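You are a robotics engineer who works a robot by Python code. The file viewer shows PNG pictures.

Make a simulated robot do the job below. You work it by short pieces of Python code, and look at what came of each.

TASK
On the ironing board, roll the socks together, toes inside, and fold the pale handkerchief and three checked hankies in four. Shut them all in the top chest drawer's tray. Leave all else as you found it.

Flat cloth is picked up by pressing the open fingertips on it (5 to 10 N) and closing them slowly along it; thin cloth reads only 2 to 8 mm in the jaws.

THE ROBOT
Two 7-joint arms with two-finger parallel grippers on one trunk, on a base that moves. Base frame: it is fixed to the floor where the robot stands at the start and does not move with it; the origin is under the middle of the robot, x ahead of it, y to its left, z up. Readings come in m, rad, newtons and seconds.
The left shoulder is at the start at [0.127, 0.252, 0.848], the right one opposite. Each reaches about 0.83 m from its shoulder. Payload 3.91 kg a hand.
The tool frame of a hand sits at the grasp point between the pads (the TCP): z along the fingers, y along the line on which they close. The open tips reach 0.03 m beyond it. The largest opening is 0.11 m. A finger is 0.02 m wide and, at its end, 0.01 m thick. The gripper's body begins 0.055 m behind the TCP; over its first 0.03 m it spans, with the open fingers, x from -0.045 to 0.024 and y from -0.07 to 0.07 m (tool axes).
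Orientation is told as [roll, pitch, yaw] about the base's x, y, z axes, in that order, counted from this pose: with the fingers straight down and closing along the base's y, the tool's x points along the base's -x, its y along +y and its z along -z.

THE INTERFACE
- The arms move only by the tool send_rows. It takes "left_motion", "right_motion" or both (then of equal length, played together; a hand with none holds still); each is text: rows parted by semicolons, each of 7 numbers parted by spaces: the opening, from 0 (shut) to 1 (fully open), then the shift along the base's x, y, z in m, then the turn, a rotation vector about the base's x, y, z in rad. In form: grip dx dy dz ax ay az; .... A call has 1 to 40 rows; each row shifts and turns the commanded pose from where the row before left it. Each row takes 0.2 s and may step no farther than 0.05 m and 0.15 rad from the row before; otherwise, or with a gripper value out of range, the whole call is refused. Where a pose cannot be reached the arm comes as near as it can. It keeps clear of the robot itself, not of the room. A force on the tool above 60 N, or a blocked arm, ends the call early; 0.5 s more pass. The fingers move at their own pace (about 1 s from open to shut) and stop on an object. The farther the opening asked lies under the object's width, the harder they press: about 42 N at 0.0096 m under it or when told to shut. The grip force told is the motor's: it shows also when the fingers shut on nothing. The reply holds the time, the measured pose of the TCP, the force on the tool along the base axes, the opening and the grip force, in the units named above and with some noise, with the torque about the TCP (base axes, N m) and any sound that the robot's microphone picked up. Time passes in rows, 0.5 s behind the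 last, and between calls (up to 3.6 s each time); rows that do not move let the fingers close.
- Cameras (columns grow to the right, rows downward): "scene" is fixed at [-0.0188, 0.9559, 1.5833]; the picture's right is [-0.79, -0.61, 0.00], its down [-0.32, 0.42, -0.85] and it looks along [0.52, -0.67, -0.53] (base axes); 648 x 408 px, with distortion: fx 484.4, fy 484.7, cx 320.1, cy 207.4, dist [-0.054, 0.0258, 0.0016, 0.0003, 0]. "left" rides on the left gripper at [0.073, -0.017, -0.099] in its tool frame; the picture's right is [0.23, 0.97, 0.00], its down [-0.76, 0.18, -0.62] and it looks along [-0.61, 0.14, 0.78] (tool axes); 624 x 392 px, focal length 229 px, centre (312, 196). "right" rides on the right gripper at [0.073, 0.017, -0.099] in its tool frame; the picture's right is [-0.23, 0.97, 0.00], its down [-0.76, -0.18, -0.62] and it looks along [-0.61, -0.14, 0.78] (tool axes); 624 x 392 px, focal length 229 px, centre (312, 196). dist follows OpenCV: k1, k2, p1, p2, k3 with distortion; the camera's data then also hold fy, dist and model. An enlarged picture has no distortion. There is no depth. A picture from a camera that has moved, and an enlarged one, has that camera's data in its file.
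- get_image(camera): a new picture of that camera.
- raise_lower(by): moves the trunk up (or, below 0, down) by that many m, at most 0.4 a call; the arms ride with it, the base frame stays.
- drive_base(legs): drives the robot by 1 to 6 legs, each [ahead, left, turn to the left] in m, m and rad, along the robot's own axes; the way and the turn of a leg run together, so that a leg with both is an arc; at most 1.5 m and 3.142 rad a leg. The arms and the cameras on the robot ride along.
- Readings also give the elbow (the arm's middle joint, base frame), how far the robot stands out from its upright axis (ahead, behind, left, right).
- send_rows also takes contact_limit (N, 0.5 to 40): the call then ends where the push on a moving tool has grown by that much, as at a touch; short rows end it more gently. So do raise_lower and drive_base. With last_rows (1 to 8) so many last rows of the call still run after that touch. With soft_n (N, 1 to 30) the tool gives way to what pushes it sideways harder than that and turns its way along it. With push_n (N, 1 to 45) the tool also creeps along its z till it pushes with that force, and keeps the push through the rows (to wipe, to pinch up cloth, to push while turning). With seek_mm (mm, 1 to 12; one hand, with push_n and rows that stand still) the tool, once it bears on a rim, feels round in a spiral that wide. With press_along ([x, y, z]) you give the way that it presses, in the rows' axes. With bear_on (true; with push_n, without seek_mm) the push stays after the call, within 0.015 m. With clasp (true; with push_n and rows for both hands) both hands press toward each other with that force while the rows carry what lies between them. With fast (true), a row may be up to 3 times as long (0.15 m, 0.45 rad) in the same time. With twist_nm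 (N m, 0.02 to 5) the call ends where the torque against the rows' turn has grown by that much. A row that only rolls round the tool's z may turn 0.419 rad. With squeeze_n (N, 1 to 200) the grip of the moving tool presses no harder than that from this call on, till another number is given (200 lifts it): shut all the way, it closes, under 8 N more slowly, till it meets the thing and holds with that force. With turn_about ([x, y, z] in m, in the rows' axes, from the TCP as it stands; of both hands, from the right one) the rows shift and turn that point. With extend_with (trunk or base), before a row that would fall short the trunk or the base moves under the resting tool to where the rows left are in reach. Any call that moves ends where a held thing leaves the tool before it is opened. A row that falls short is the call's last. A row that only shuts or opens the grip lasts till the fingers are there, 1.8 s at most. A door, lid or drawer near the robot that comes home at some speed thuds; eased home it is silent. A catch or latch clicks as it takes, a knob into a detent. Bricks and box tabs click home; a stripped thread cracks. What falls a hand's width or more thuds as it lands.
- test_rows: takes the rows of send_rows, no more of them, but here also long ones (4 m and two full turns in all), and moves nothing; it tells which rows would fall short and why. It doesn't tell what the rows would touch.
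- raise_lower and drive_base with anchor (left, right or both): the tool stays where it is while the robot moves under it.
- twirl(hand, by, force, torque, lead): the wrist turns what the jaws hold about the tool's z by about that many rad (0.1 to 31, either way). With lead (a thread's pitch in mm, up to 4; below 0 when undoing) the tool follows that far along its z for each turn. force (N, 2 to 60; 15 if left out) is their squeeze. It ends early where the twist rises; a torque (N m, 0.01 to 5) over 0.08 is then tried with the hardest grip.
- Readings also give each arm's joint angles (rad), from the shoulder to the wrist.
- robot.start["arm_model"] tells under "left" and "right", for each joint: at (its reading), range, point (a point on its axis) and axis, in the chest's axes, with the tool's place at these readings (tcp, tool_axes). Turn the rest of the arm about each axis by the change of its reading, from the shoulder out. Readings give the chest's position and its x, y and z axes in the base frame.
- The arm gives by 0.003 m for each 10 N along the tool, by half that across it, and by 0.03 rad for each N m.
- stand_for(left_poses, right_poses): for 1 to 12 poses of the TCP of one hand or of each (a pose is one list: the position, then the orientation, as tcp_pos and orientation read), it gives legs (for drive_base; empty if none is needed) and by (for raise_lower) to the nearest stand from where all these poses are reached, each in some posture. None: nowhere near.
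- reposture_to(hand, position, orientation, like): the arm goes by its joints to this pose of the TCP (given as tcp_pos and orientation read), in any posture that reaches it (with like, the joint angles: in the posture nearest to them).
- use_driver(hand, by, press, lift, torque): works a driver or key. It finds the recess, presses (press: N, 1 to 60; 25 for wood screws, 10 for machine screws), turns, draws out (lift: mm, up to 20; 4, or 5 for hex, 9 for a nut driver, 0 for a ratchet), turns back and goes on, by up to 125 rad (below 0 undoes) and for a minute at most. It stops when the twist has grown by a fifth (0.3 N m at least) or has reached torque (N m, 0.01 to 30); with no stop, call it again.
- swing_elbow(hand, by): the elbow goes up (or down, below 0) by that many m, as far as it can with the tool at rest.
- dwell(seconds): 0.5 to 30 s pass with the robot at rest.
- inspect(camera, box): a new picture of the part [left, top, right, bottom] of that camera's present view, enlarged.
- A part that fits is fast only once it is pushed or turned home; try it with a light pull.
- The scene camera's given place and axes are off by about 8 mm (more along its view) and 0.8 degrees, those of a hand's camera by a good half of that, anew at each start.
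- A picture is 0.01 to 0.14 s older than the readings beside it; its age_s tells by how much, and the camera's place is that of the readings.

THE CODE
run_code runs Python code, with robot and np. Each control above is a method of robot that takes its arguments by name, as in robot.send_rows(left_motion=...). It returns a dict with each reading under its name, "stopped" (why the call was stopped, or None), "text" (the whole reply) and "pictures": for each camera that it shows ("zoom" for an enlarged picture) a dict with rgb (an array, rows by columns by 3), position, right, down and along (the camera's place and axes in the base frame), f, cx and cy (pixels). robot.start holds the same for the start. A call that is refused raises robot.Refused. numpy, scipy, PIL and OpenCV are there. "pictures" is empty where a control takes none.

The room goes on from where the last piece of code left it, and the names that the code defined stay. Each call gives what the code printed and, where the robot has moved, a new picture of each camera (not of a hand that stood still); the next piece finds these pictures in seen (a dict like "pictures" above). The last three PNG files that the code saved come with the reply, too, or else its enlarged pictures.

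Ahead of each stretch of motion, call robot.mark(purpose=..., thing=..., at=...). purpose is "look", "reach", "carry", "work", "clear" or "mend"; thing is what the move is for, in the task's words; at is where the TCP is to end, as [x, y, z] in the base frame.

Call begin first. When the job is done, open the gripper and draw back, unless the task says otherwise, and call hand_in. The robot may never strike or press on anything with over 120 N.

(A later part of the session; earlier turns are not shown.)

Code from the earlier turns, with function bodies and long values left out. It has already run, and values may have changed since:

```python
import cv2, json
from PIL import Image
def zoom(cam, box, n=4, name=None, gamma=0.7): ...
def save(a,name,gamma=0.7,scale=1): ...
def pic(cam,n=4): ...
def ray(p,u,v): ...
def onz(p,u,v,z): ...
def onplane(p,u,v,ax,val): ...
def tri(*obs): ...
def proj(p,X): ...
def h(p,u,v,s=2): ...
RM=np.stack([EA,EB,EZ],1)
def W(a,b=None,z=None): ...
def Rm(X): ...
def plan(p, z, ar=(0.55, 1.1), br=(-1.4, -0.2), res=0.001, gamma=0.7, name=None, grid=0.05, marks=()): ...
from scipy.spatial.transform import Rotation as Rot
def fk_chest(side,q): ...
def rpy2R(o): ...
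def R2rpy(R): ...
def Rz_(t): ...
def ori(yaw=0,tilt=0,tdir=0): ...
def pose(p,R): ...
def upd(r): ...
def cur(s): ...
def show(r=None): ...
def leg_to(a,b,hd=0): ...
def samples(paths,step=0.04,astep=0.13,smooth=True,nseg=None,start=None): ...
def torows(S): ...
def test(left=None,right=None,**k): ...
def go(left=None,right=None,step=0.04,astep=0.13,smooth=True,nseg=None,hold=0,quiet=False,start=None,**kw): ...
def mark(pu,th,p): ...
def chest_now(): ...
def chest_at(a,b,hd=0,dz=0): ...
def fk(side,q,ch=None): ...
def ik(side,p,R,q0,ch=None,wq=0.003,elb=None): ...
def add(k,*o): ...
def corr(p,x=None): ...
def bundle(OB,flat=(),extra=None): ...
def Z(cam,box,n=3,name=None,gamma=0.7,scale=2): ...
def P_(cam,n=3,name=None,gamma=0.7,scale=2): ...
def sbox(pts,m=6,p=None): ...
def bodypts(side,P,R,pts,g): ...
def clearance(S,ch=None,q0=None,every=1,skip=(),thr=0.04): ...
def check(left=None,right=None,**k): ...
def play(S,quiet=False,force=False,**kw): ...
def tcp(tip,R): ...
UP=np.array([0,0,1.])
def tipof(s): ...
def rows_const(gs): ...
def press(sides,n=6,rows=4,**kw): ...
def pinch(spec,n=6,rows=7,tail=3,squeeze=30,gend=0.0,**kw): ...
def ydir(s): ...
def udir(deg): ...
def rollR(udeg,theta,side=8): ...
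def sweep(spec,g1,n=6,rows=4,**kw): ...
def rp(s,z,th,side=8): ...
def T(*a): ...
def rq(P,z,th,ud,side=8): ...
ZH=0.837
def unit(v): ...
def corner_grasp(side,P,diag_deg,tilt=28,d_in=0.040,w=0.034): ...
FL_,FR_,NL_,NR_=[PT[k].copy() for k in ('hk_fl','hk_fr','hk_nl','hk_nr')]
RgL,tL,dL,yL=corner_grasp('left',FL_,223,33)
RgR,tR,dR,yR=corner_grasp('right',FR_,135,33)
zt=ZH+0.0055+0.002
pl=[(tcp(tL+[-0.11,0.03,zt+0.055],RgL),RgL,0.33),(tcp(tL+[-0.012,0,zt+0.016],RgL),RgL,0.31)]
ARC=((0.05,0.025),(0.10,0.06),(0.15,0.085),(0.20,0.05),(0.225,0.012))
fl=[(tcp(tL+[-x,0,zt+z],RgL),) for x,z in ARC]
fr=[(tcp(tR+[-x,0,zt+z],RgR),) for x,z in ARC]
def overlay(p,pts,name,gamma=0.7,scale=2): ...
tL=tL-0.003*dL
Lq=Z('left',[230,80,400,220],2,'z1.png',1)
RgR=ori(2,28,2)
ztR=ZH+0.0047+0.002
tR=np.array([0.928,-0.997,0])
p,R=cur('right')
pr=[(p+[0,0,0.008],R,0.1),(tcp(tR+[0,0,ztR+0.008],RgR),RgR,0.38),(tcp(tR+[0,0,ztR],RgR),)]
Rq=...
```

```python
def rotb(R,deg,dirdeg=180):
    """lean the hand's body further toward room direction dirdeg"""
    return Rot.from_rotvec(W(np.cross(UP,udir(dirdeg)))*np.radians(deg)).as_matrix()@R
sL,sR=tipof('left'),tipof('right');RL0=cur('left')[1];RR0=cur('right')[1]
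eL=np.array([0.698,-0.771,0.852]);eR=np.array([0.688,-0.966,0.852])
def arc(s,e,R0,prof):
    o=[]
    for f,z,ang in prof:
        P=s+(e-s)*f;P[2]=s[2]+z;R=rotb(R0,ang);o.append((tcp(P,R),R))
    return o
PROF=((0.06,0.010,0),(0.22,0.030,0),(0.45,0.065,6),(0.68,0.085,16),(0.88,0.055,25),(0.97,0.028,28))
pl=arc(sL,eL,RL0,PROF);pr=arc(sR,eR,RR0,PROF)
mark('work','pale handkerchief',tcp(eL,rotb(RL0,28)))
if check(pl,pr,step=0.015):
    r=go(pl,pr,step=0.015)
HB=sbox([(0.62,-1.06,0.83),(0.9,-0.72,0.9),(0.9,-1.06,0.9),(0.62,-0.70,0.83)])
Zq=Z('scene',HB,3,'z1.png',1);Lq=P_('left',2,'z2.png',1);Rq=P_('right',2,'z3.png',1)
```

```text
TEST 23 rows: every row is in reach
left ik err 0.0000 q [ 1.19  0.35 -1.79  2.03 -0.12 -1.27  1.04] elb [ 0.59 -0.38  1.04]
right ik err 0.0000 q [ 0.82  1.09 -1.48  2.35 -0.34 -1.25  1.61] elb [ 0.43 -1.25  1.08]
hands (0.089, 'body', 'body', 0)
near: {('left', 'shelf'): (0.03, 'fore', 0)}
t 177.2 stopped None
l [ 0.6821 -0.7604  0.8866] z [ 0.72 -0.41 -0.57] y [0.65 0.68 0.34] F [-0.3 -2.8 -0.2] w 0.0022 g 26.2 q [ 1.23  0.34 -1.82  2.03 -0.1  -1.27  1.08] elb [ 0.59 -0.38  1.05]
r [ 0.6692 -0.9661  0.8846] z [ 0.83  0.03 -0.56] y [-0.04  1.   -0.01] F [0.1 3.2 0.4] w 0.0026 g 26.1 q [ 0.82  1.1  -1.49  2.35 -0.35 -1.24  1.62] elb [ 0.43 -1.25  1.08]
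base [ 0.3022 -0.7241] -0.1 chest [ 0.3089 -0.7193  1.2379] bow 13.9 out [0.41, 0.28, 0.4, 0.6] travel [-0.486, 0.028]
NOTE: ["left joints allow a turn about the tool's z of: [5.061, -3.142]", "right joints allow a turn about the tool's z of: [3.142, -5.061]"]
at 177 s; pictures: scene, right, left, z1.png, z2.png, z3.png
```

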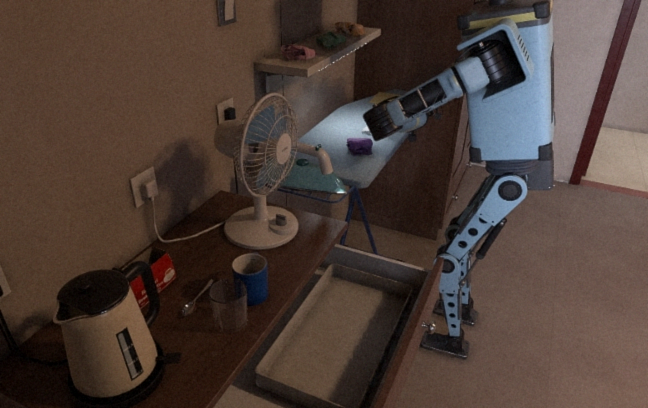

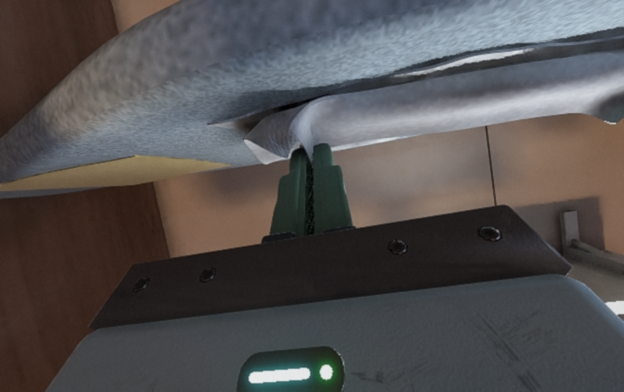

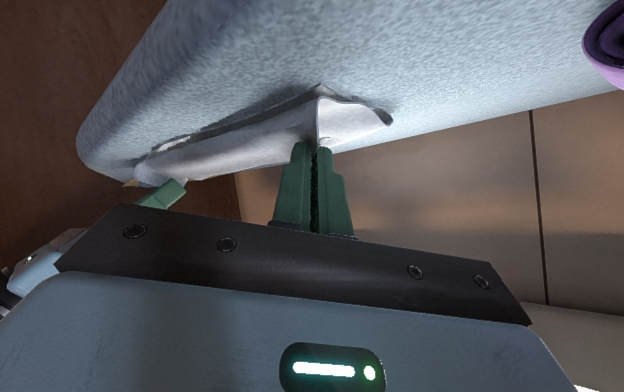

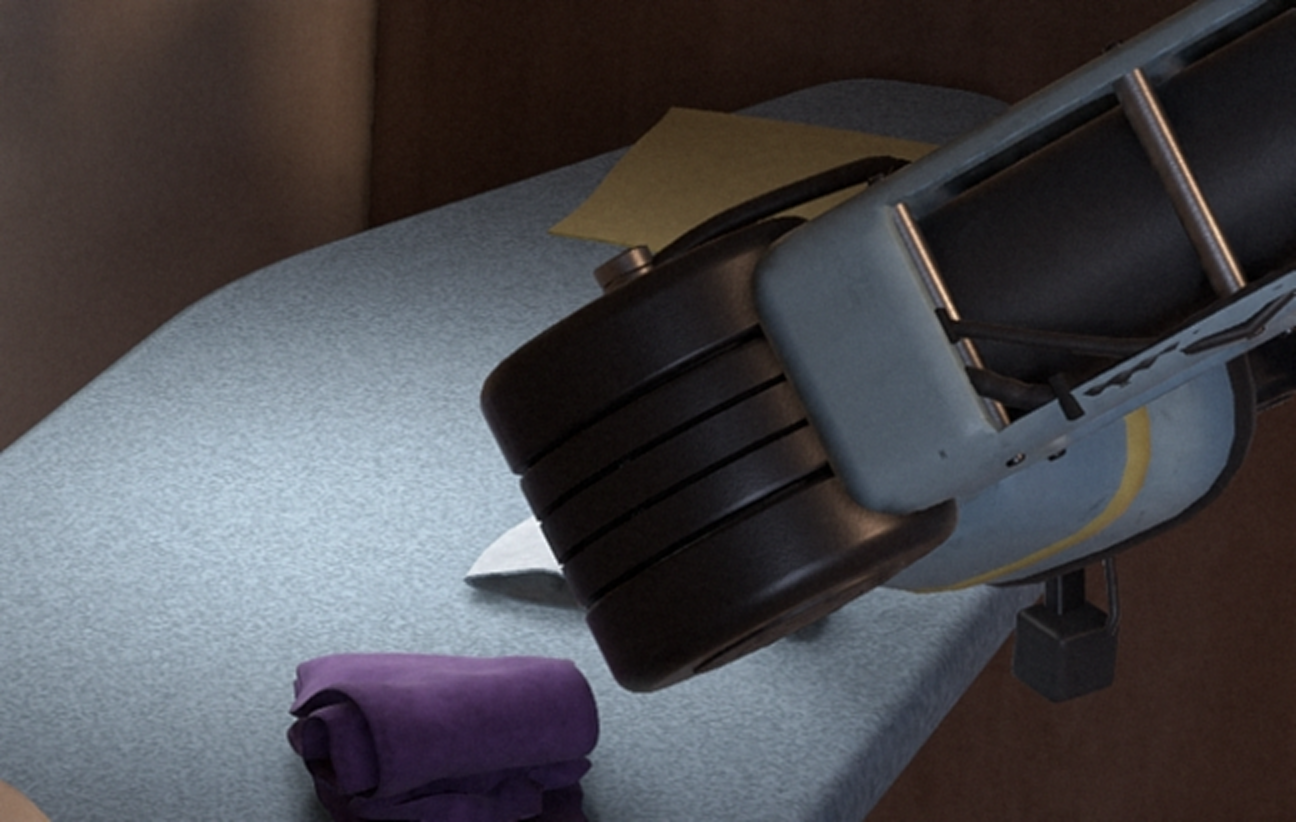

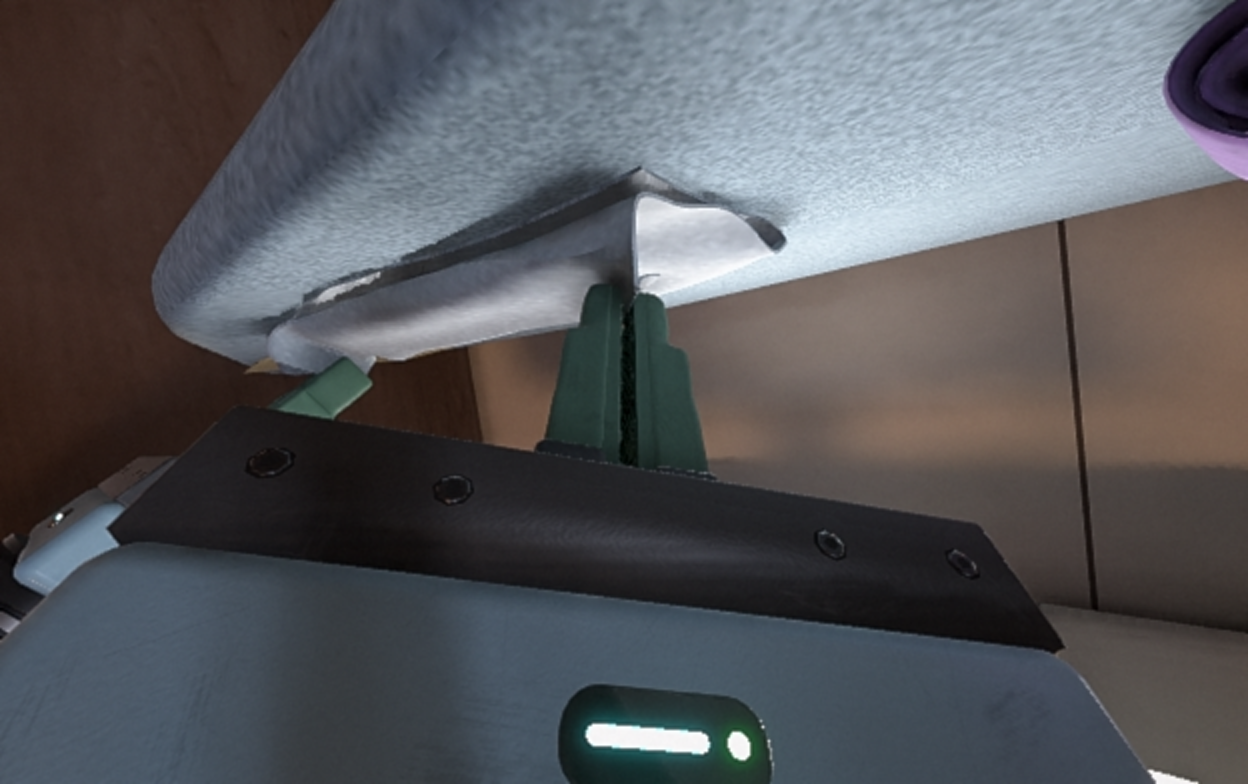

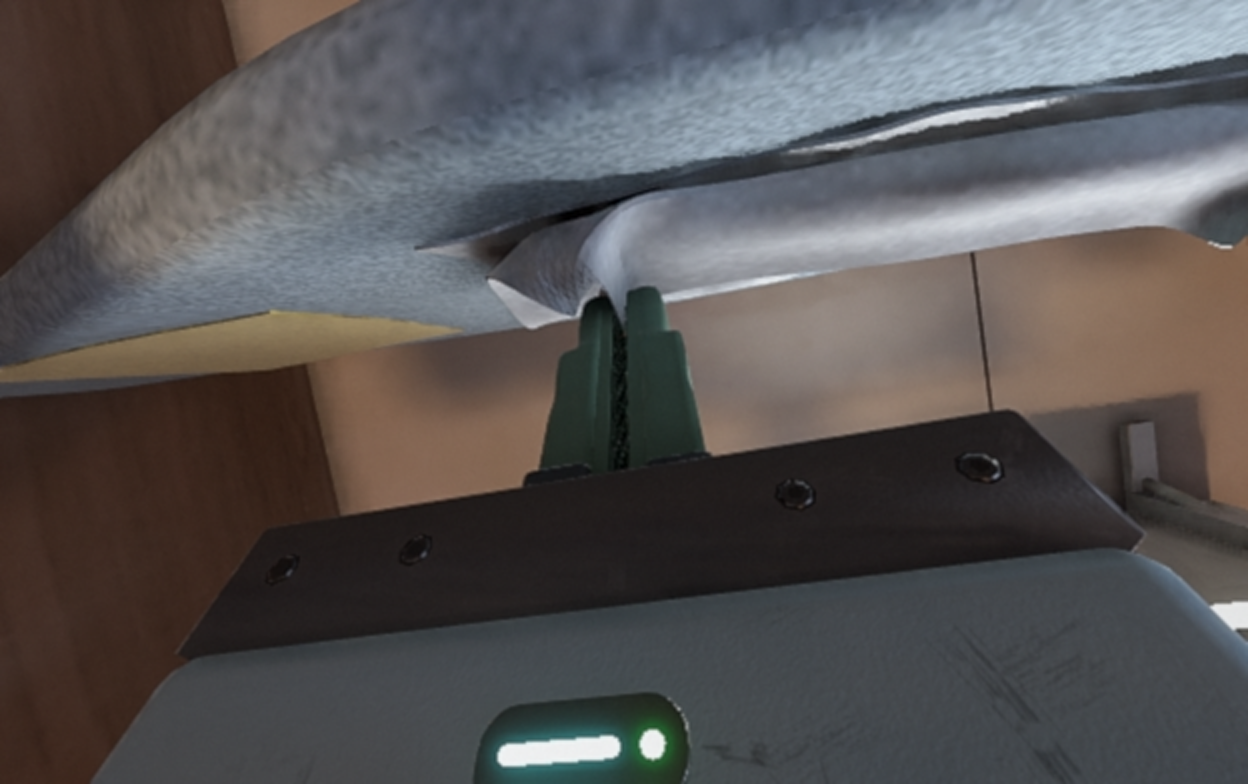

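```python
print('fold L',T(h(Zq,467,580),h(Lq,787,240)))
print('NL',Rm(onz(*h(Lq,638,168),0.835)),'NR',Rm(onz(*h(Rq,415,247),0.835)))
Lz=Z('left',[290,70,400,160],3,'z1.png',1);Rz2=Z('right',[190,80,340,180],3,'z2.png',1)
print(tipof('left'),tipof('right'))
```

```text
fold L (array([ 0.7808, -0.7403,  0.8411]), [0.0004, 0.0004])
NL [ 0.6806 -0.7465  0.835 ] NR [ 0.683  -1.0186  0.835 ]
[ 0.7036 -0.7727  0.8696] [ 0.6941 -0.9654  0.8679]
at 177 s; pictures: z1.png, z2.png
```

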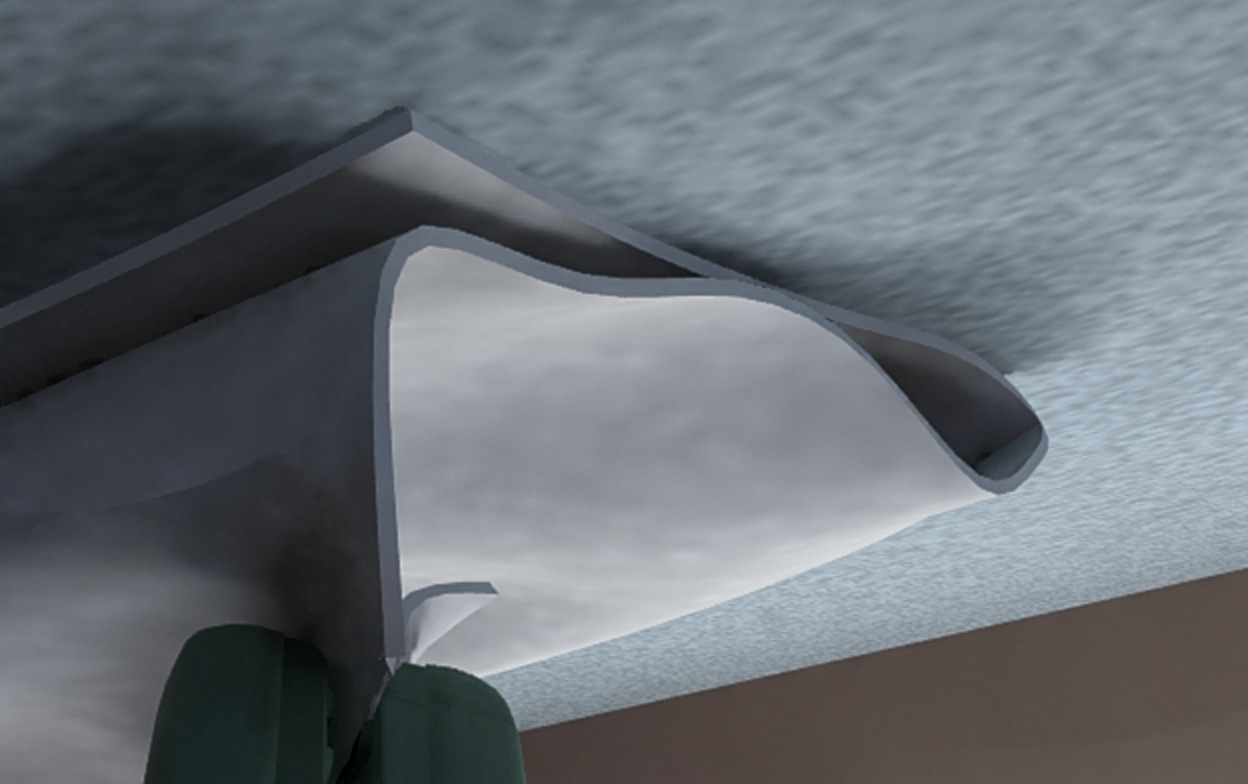

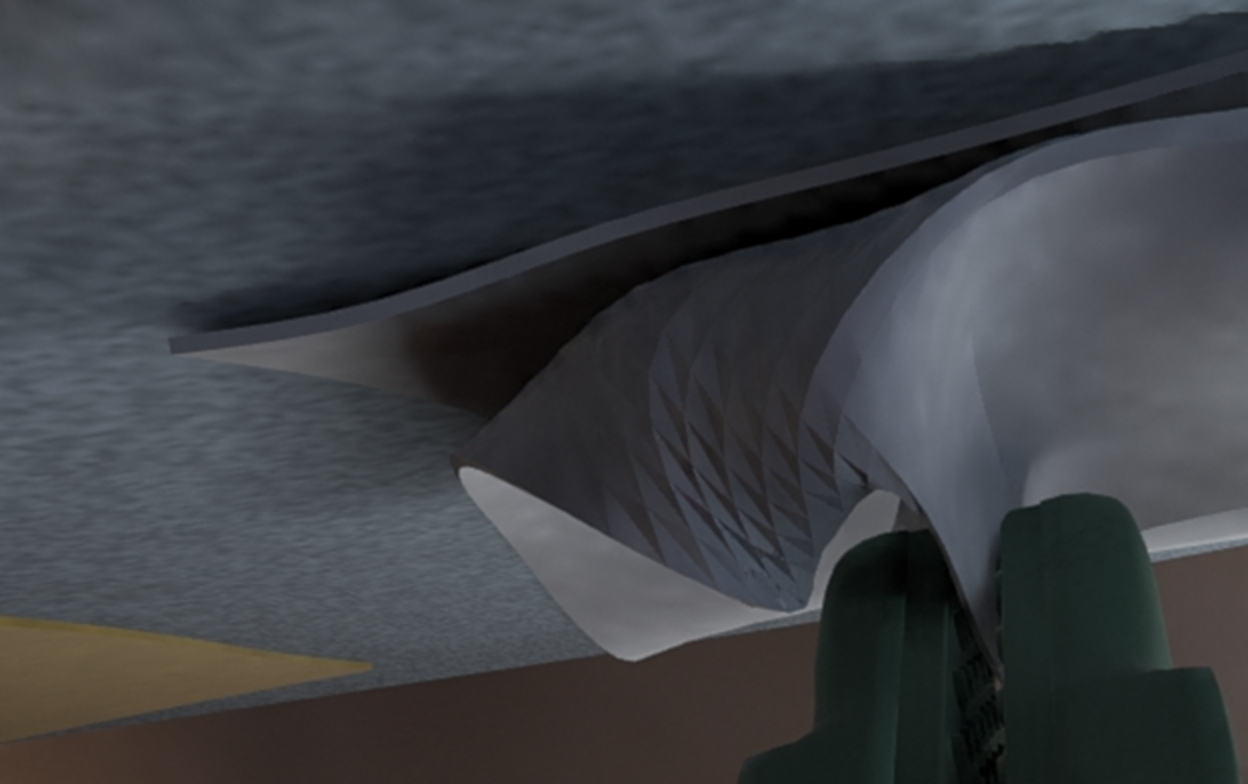

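```python
def both(aoff,hh,ang):
    o=[]
    for s,e,R0_,db in (('left',eL,RL0,-0.003),('right',eR,RR0,0.002)):
        R=rotb(R0_,ang);P=np.array([e[0]+aoff,e[1]+db,ZH+hh]);o.append((tcp(P,R),R))
    return o
W_=[both(0.035,0.075,24),both(0.085,0.128,16),both(0.112,0.116,12)]
pl=[w[0] for w in W_];pr=[w[1] for w in W_]
mark('mend','pale handkerchief',pl[-1][0])
if check(pl,pr,step=0.014):
    r=go(pl,pr,step=0.014)
Zq=Z('scene',HB,3,'z1.png',1);Lq=P_('left',2,'z2.png',1);Rq=P_('right',2,'z3.png',1)
```

```text
TEST 13 rows: every row is in reach
left ik err 0.0000 q [ 1.51  0.34 -1.58  1.82  0.65 -1.08  0.78] elb [ 0.64 -0.38  1.13]
right ik err 0.0000 q [ 1.24  1.   -1.29  2.19  0.56 -1.29  1.2 ] elb [ 0.51 -1.24  1.13]
hands (0.087, 'body', 'body', 4)
near: {}
t 180.3 stopped None
l [ 0.7947 -0.761   0.9745] z [ 0.55 -0.4  -0.74] y [0.71 0.69 0.16] F [-0.7 -1.2  0. ] w 0.0022 g 25.2 q [ 1.51  0.34 -1.58  1.82  0.65 -1.08  0.79] elb [ 0.64 -0.38  1.14]
r [ 0.7813 -0.965   0.974 ] z [ 0.64  0.01 -0.76] y [-0.04  1.   -0.01] F [-0.2  1.4  0.4] w 0.0026 g 26.0 q [ 1.23  1.   -1.28  2.18  0.55 -1.29  1.2 ] elb [ 0.51 -1.24  1.13]
base [ 0.3022 -0.7241] -0.1 chest [ 0.3088 -0.7195  1.2383] bow 13.8 out [0.52, 0.28, 0.39, 0.59] travel [-0.486, 0.028]
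NOTE: ["left joints allow a turn about the tool's z of: [5.061, -3.142]", "right joints allow a turn about the tool's z of: [3.142, -4.887]"]
at 181 s; pictures: scene, right, left, z1.png, z2.png, z3.png
```

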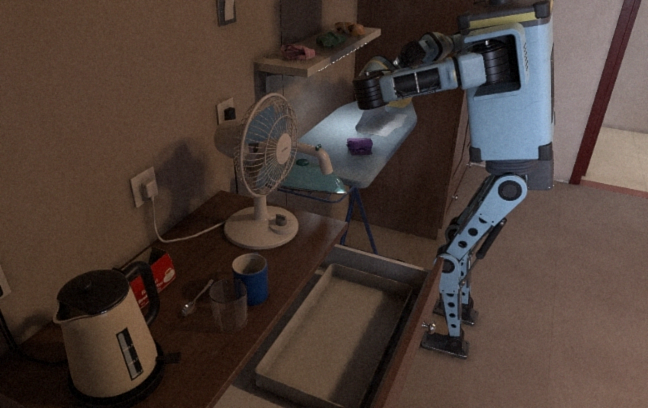

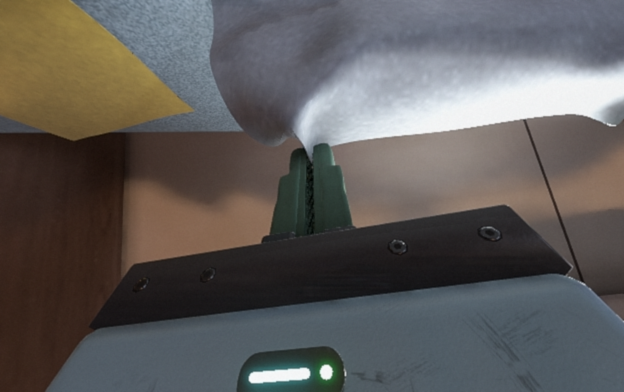

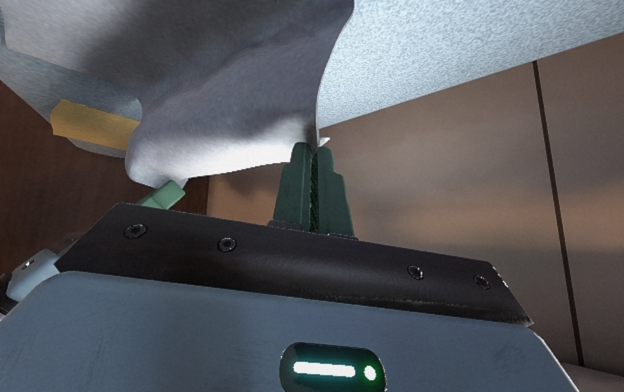

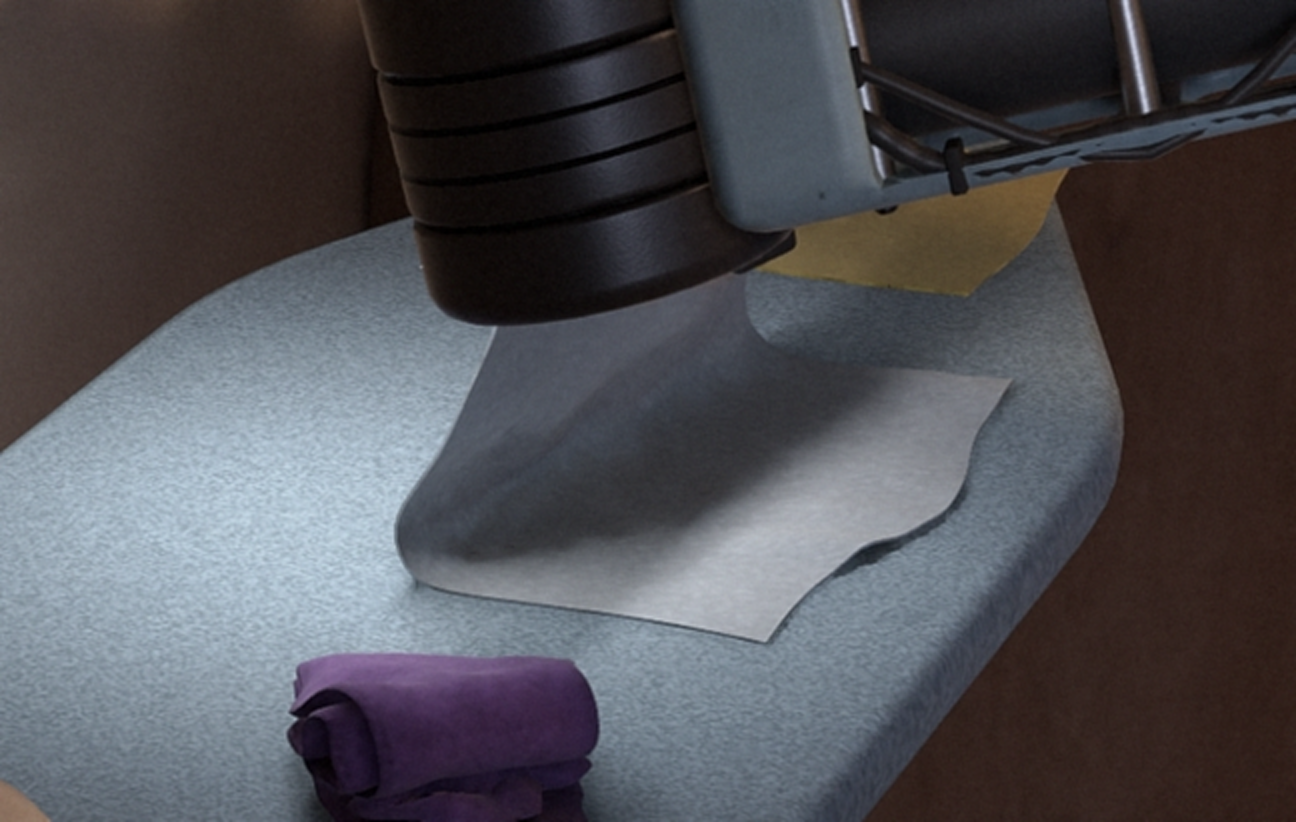

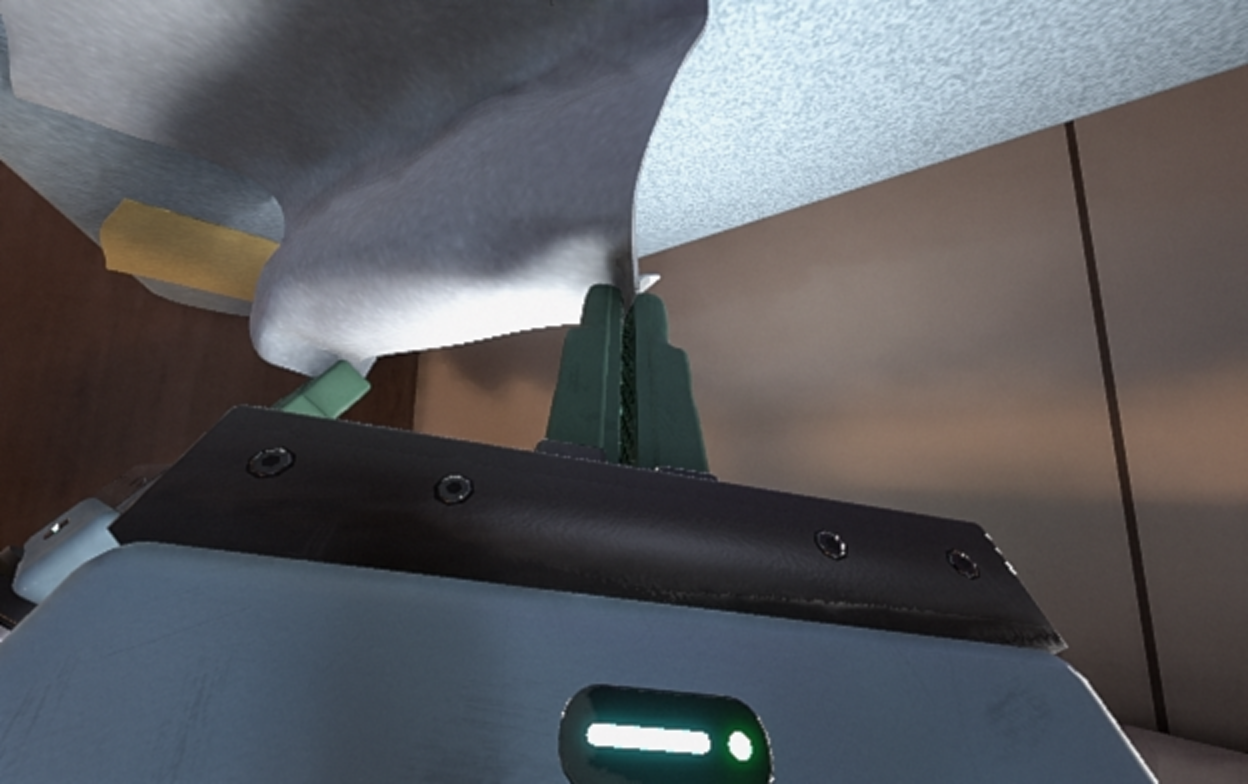

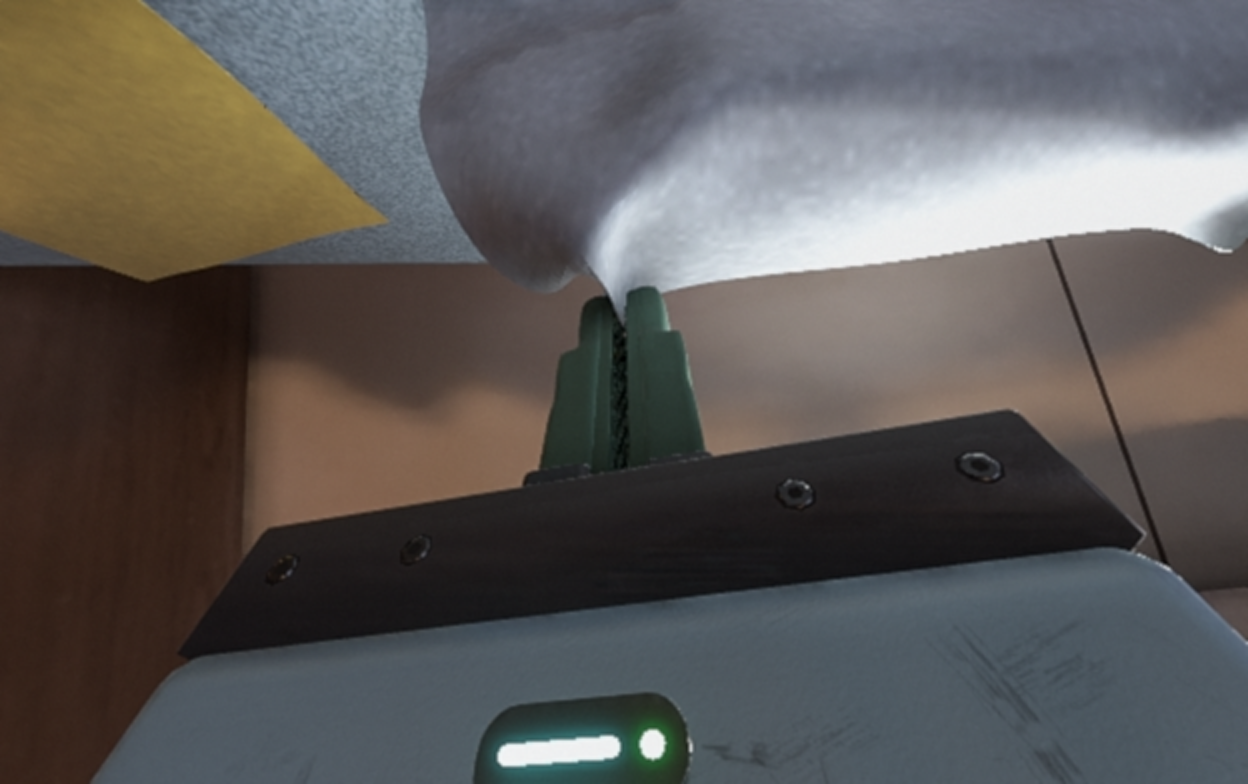

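```python
def onb(p,u_,v_,b):
    o,d=ray(p,u_,v_);o=Rm(o);d=Rm(d);return o+d*(b-o[1])/d[1]
print('NL',Rm(onz(*h(Zq,766,641),0.835)),'NR',Rm(onz(*h(Zq,1013,379),0.835)),'contact',Rm(onz(*h(Zq,440,590),0.835)))
for uv in ((440,590),(415,578),(397,537),(410,497),(450,440),(497,328)): print(uv,onb(*h(Zq,*uv),-0.745))
print(tipof('left'),tipof('right'))
```

```text
NL [ 0.6788 -0.7479  0.835 ] NR [ 0.672  -1.0167  0.835 ] contact [ 0.7904 -0.7412  0.835 ]
(440, 590) [ 0.7918 -0.745   0.8333]
(415, 578) [ 0.8008 -0.745   0.836 ]
(397, 537) [ 0.808  -0.745   0.8494]
(410, 497) [ 0.8041 -0.745   0.8642]
(450, 440) [ 0.7911 -0.745   0.8865]
(497, 328) [ 0.7771 -0.745   0.9273]
[ 0.8111 -0.7729  0.9524] [ 0.8006 -0.9646  0.9511]
at 181 s; pictures: none, as the robot has not moved
```

```python
CO=np.array([0.006,0,0.028])
def clampof(s):
    p,R=cur(s);return p+RM.T@R@CO
def tcpc(c,R): return np.array(c,float)-RM.T@R@CO
def rollz(R,deg): return R@Rz_(np.radians(deg))
cL,cR=clampof('left'),clampof('right');print(cL,cR,np.linalg.norm(cL-cR))
RL1=rollz(ori(-40,44,-40),88);RR1=rollz(ori(15,44,15),-75)
nL=np.array([0.797,cL[1]-0.002,ZH+0.100]);nR=np.array([0.789,cR[1]+0.002,ZH+0.100])
pl=[(tcpc(nL,RL1),RL1)];pr=[(tcpc(nR,RR1),RR1)]
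fl=[(tcpc([0.71,nL[1],ZH+0.015],RL1),)];fr=[(tcpc([0.70,nR[1],ZH+0.015],RR1),)]
if check(pl+fl,pr+fr,step=0.014):
    mark('work','pale handkerchief',fl[0][0])
    r=go(pl,pr,step=0.014,nseg=[14])
Zq=Z('scene',HB,3,'z1.png',1);Lq=P_('left',2,'z2.png',1);Rq=P_('right',2,'z3.png',1)
```

```text
[ 0.8073 -0.7684  0.9499] [ 0.7947 -0.9648  0.9487] 0.19678188724857484
TEST 21 rows: every row is in reach
left ik err 0.0000 q [ 1.57  0.27 -2.07  1.97  0.25 -1.    0.04] elb [ 0.64 -0.4   1.14]
right ik err 0.0000 q [ 1.14  1.15 -1.7   2.3   0.03 -0.96  0.12] elb [ 0.46 -1.26  1.13]
hands (0.087, 'body', 'body', 2)
near: {('left', 'board'): (0.031, 'body', 21), ('right', 'ward'): (0.035, 'elbow', 18), ('right', 'board'): (0.036, 'body', 21)}
t 184.0 stopped None
l [ 0.7775 -0.7673  0.9572] z [ 0.53 -0.46 -0.72] y [ 0.57 -0.44  0.7 ] F [-0.7 -9.2 -0.5] w 0.0022 g 26.0 q [ 1.82  0.28 -2.01  1.85  0.6  -0.8  -0.15] elb [ 0.65 -0.4   1.22]
r [ 0.7705 -0.9582  0.9596] z [ 0.67  0.19 -0.71] y [-0.73  0.08 -0.67] F [0.9 9.3 0.6] w 0.0026 g 26.7 q [ 1.44  1.11 -1.62  2.21  0.48 -0.94 -0.11] elb [ 0.49 -1.26  1.17]
base [ 0.3022 -0.7241] -0.1 chest [ 0.3091 -0.7196  1.238 ] bow 13.9 out [0.5, 0.28, 0.38, 0.6] travel [-0.486, 0.028]
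NOTE: ["left joints allow a turn about the tool's z of: [3.84, -4.538]", "right joints allow a turn about the tool's z of: [4.712, -3.491]"]
at 184 s; pictures: scene, right, left, z1.png, z2.png, z3.png
```

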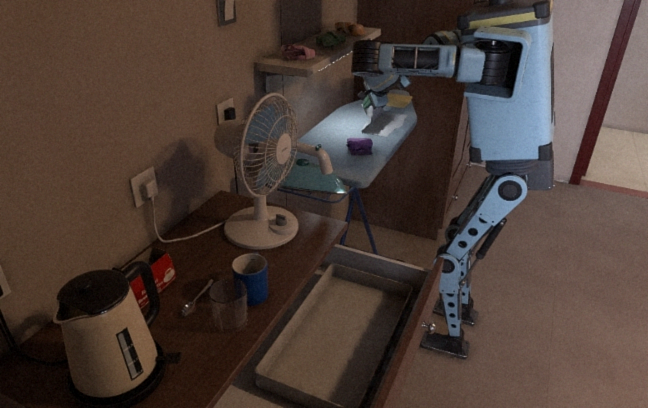

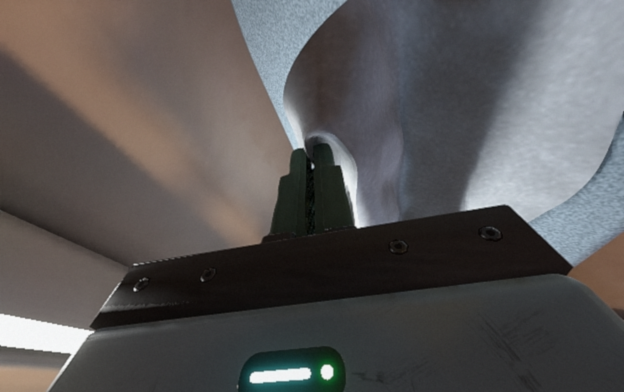

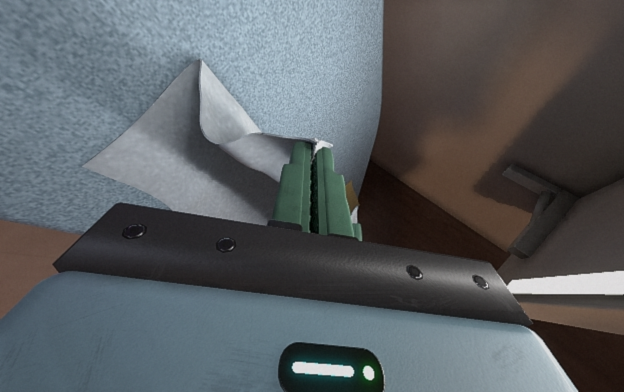

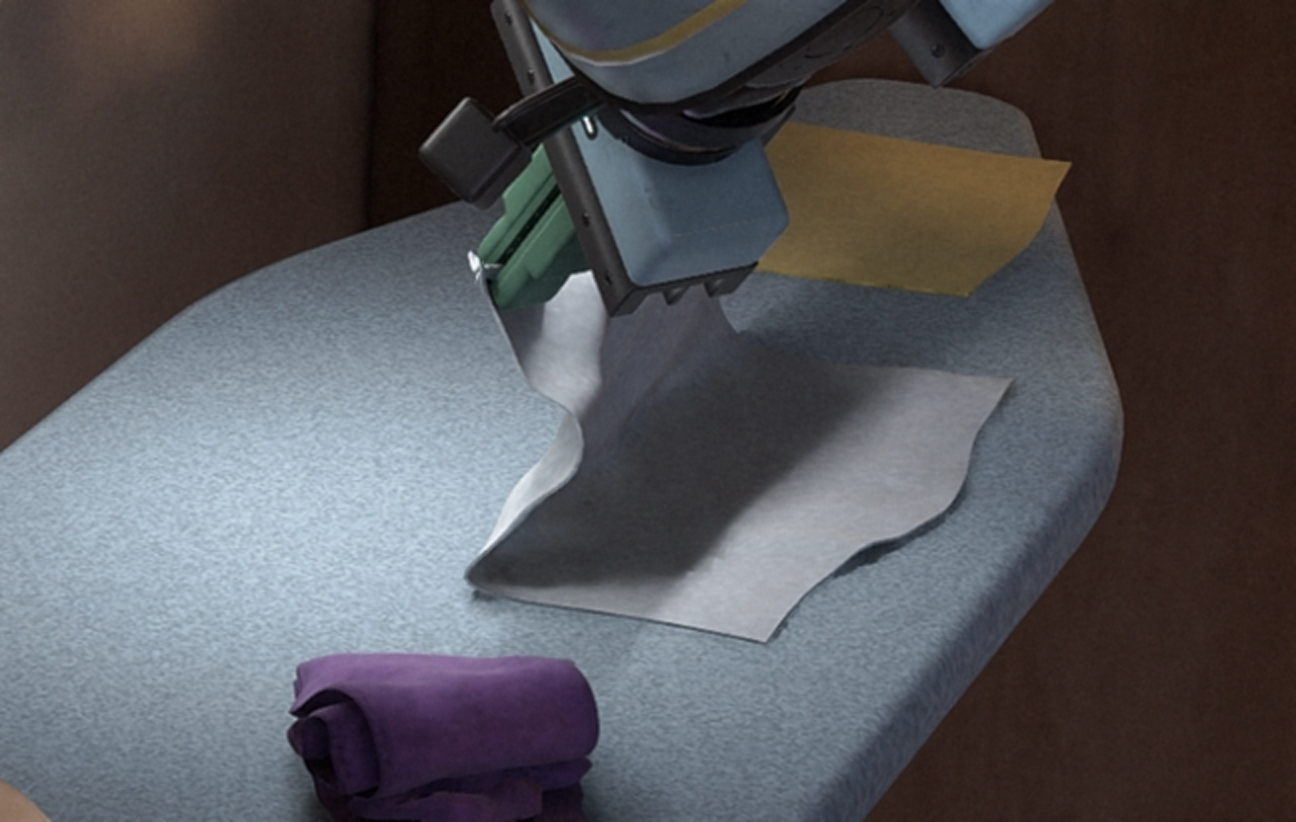

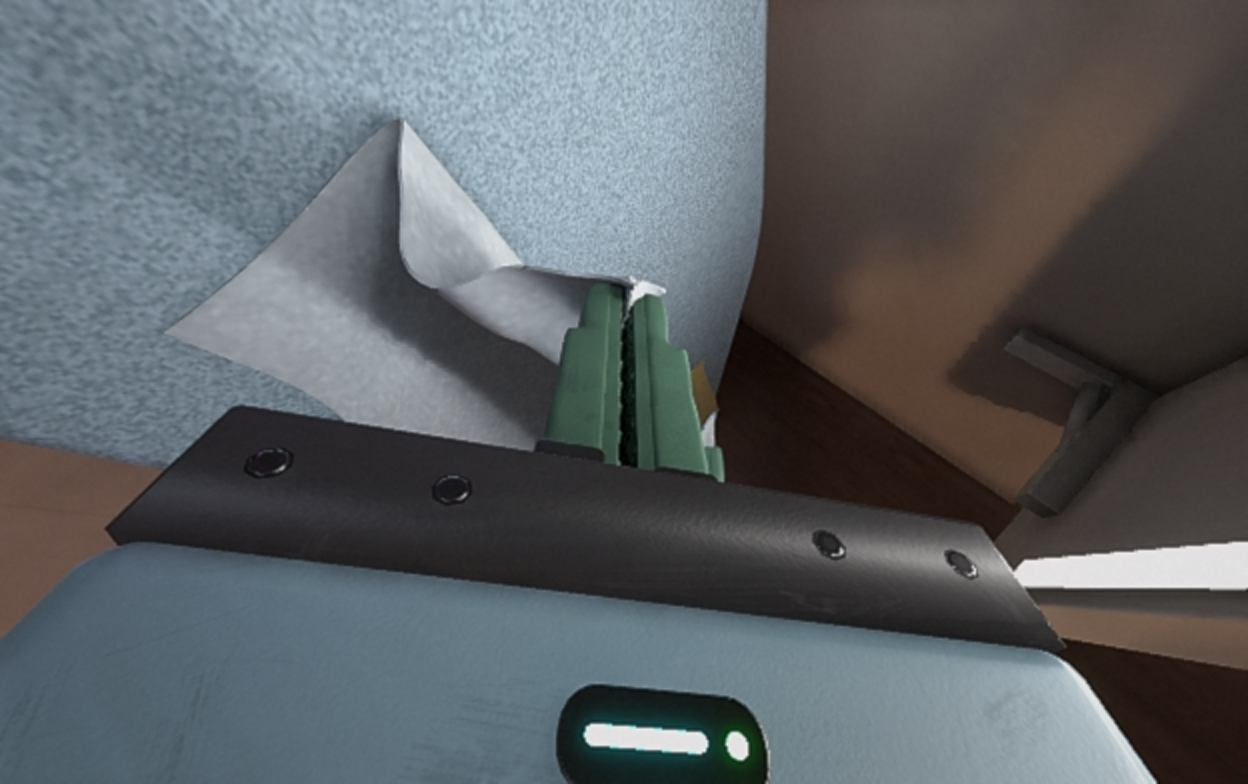

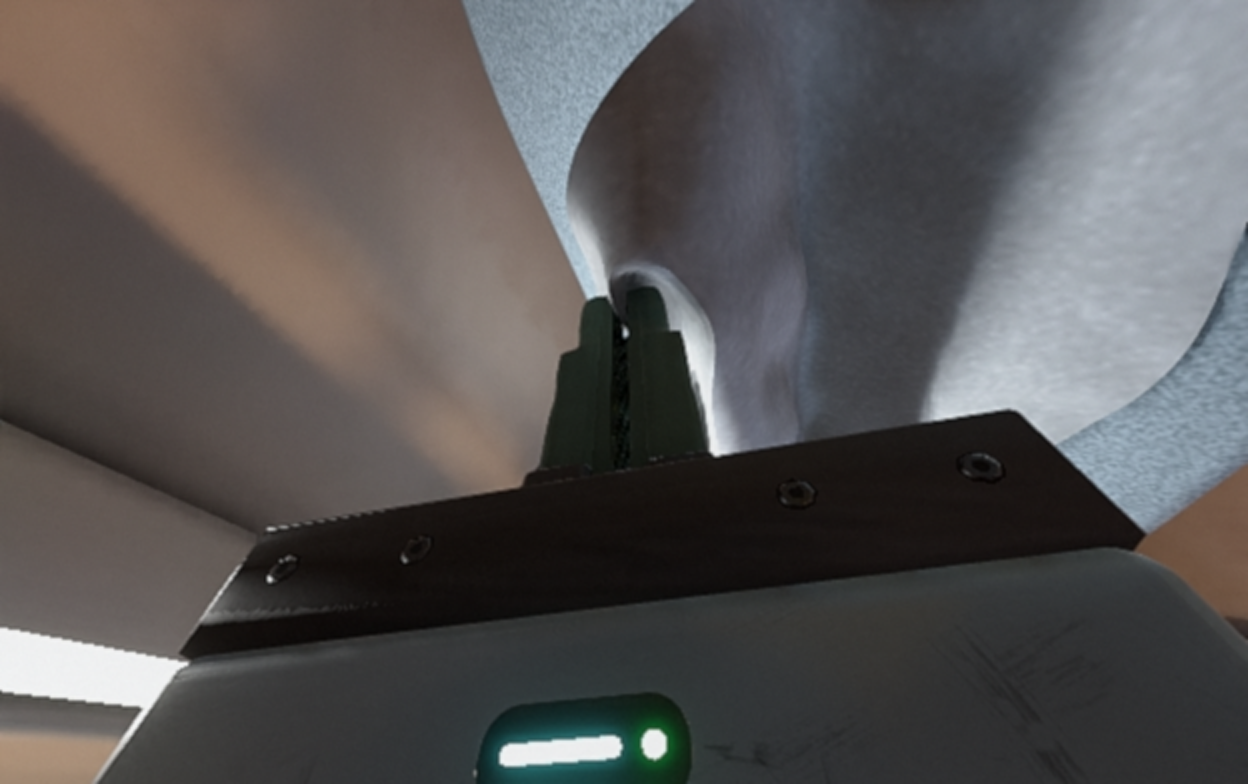

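```python
def bothc(a,hh,ang):
    o=[]
    for R0_,P in ((RL0,[a+0.006,-0.7695,ZH+hh]),(RR0,[a-0.004,-0.9635,ZH+hh])):
        R=rotb(R0_,ang);o.append((tcpc(P,R),R))
    return o
W_=[bothc(0.795,0.135,16),bothc(0.845,0.105,20),bothc(0.862,0.07,24),bothc(0.835,0.04,28),bothc(0.79,0.024,28),bothc(0.76,0.02,28)]
pl=[w[0] for w in W_];pr=[w[1] for w in W_]
mark('mend','pale handkerchief',pl[-1][0])
if check(pl,pr,step=0.014):
    r=go(pl,pr,step=0.014)
Zq=Z('scene',HB,3,'z1.png',1);Lq=P_('left',2,'z2.png',1);Rq=P_('right',2,'z3.png',1)
```

```text
TEST 31 rows: every row is in reach
left ik err 0.0000 q [ 1.19  0.34 -1.69  1.84 -0.05 -1.09  0.97] elb [ 0.59 -0.38  1.04]
right ik err 0.0000 q [ 0.87  1.   -1.39  2.17 -0.22 -1.14  1.53] elb [ 0.45 -1.24  1.07]
hands (0.086, 'body', 'body', 20)
near: {('left', 'board'): (0.018, 'cam', 31), ('right', 'ward'): (0.039, 'elbow', 2), ('right', 'board'): (0.018, 'cam', 30)}
t 190.7 stopped None
l [ 0.7476 -0.7586  0.8773] z [ 0.72 -0.4  -0.57] y [0.65 0.68 0.34] F [ 0.  -3.9 -0.1] w 0.0022 g 25.6 q [ 1.2   0.35 -1.69  1.85 -0.03 -1.08  0.96] elb [ 0.59 -0.38  1.04]
r [ 0.7363 -0.9656  0.878 ] z [ 0.82  0.02 -0.57] y [-0.04  1.   -0.02] F [0.1 4.3 0.5] w 0.0026 g 25.9 q [ 0.88  1.01 -1.39  2.17 -0.19 -1.12  1.52] elb [ 0.46 -1.24  1.08]
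base [ 0.3022 -0.7241] -0.1 chest [ 0.3088 -0.7194  1.2382] bow 13.9 out [0.47, 0.28, 0.4, 0.59] travel [-0.486, 0.028]
NOTE: ["left joints allow a turn about the tool's z of: [4.887, -2.967]", "right joints allow a turn about the tool's z of: [3.142, -5.236]"]
at 191 s; pictures: scene, right, left, z1.png, z2.png, z3.png
```

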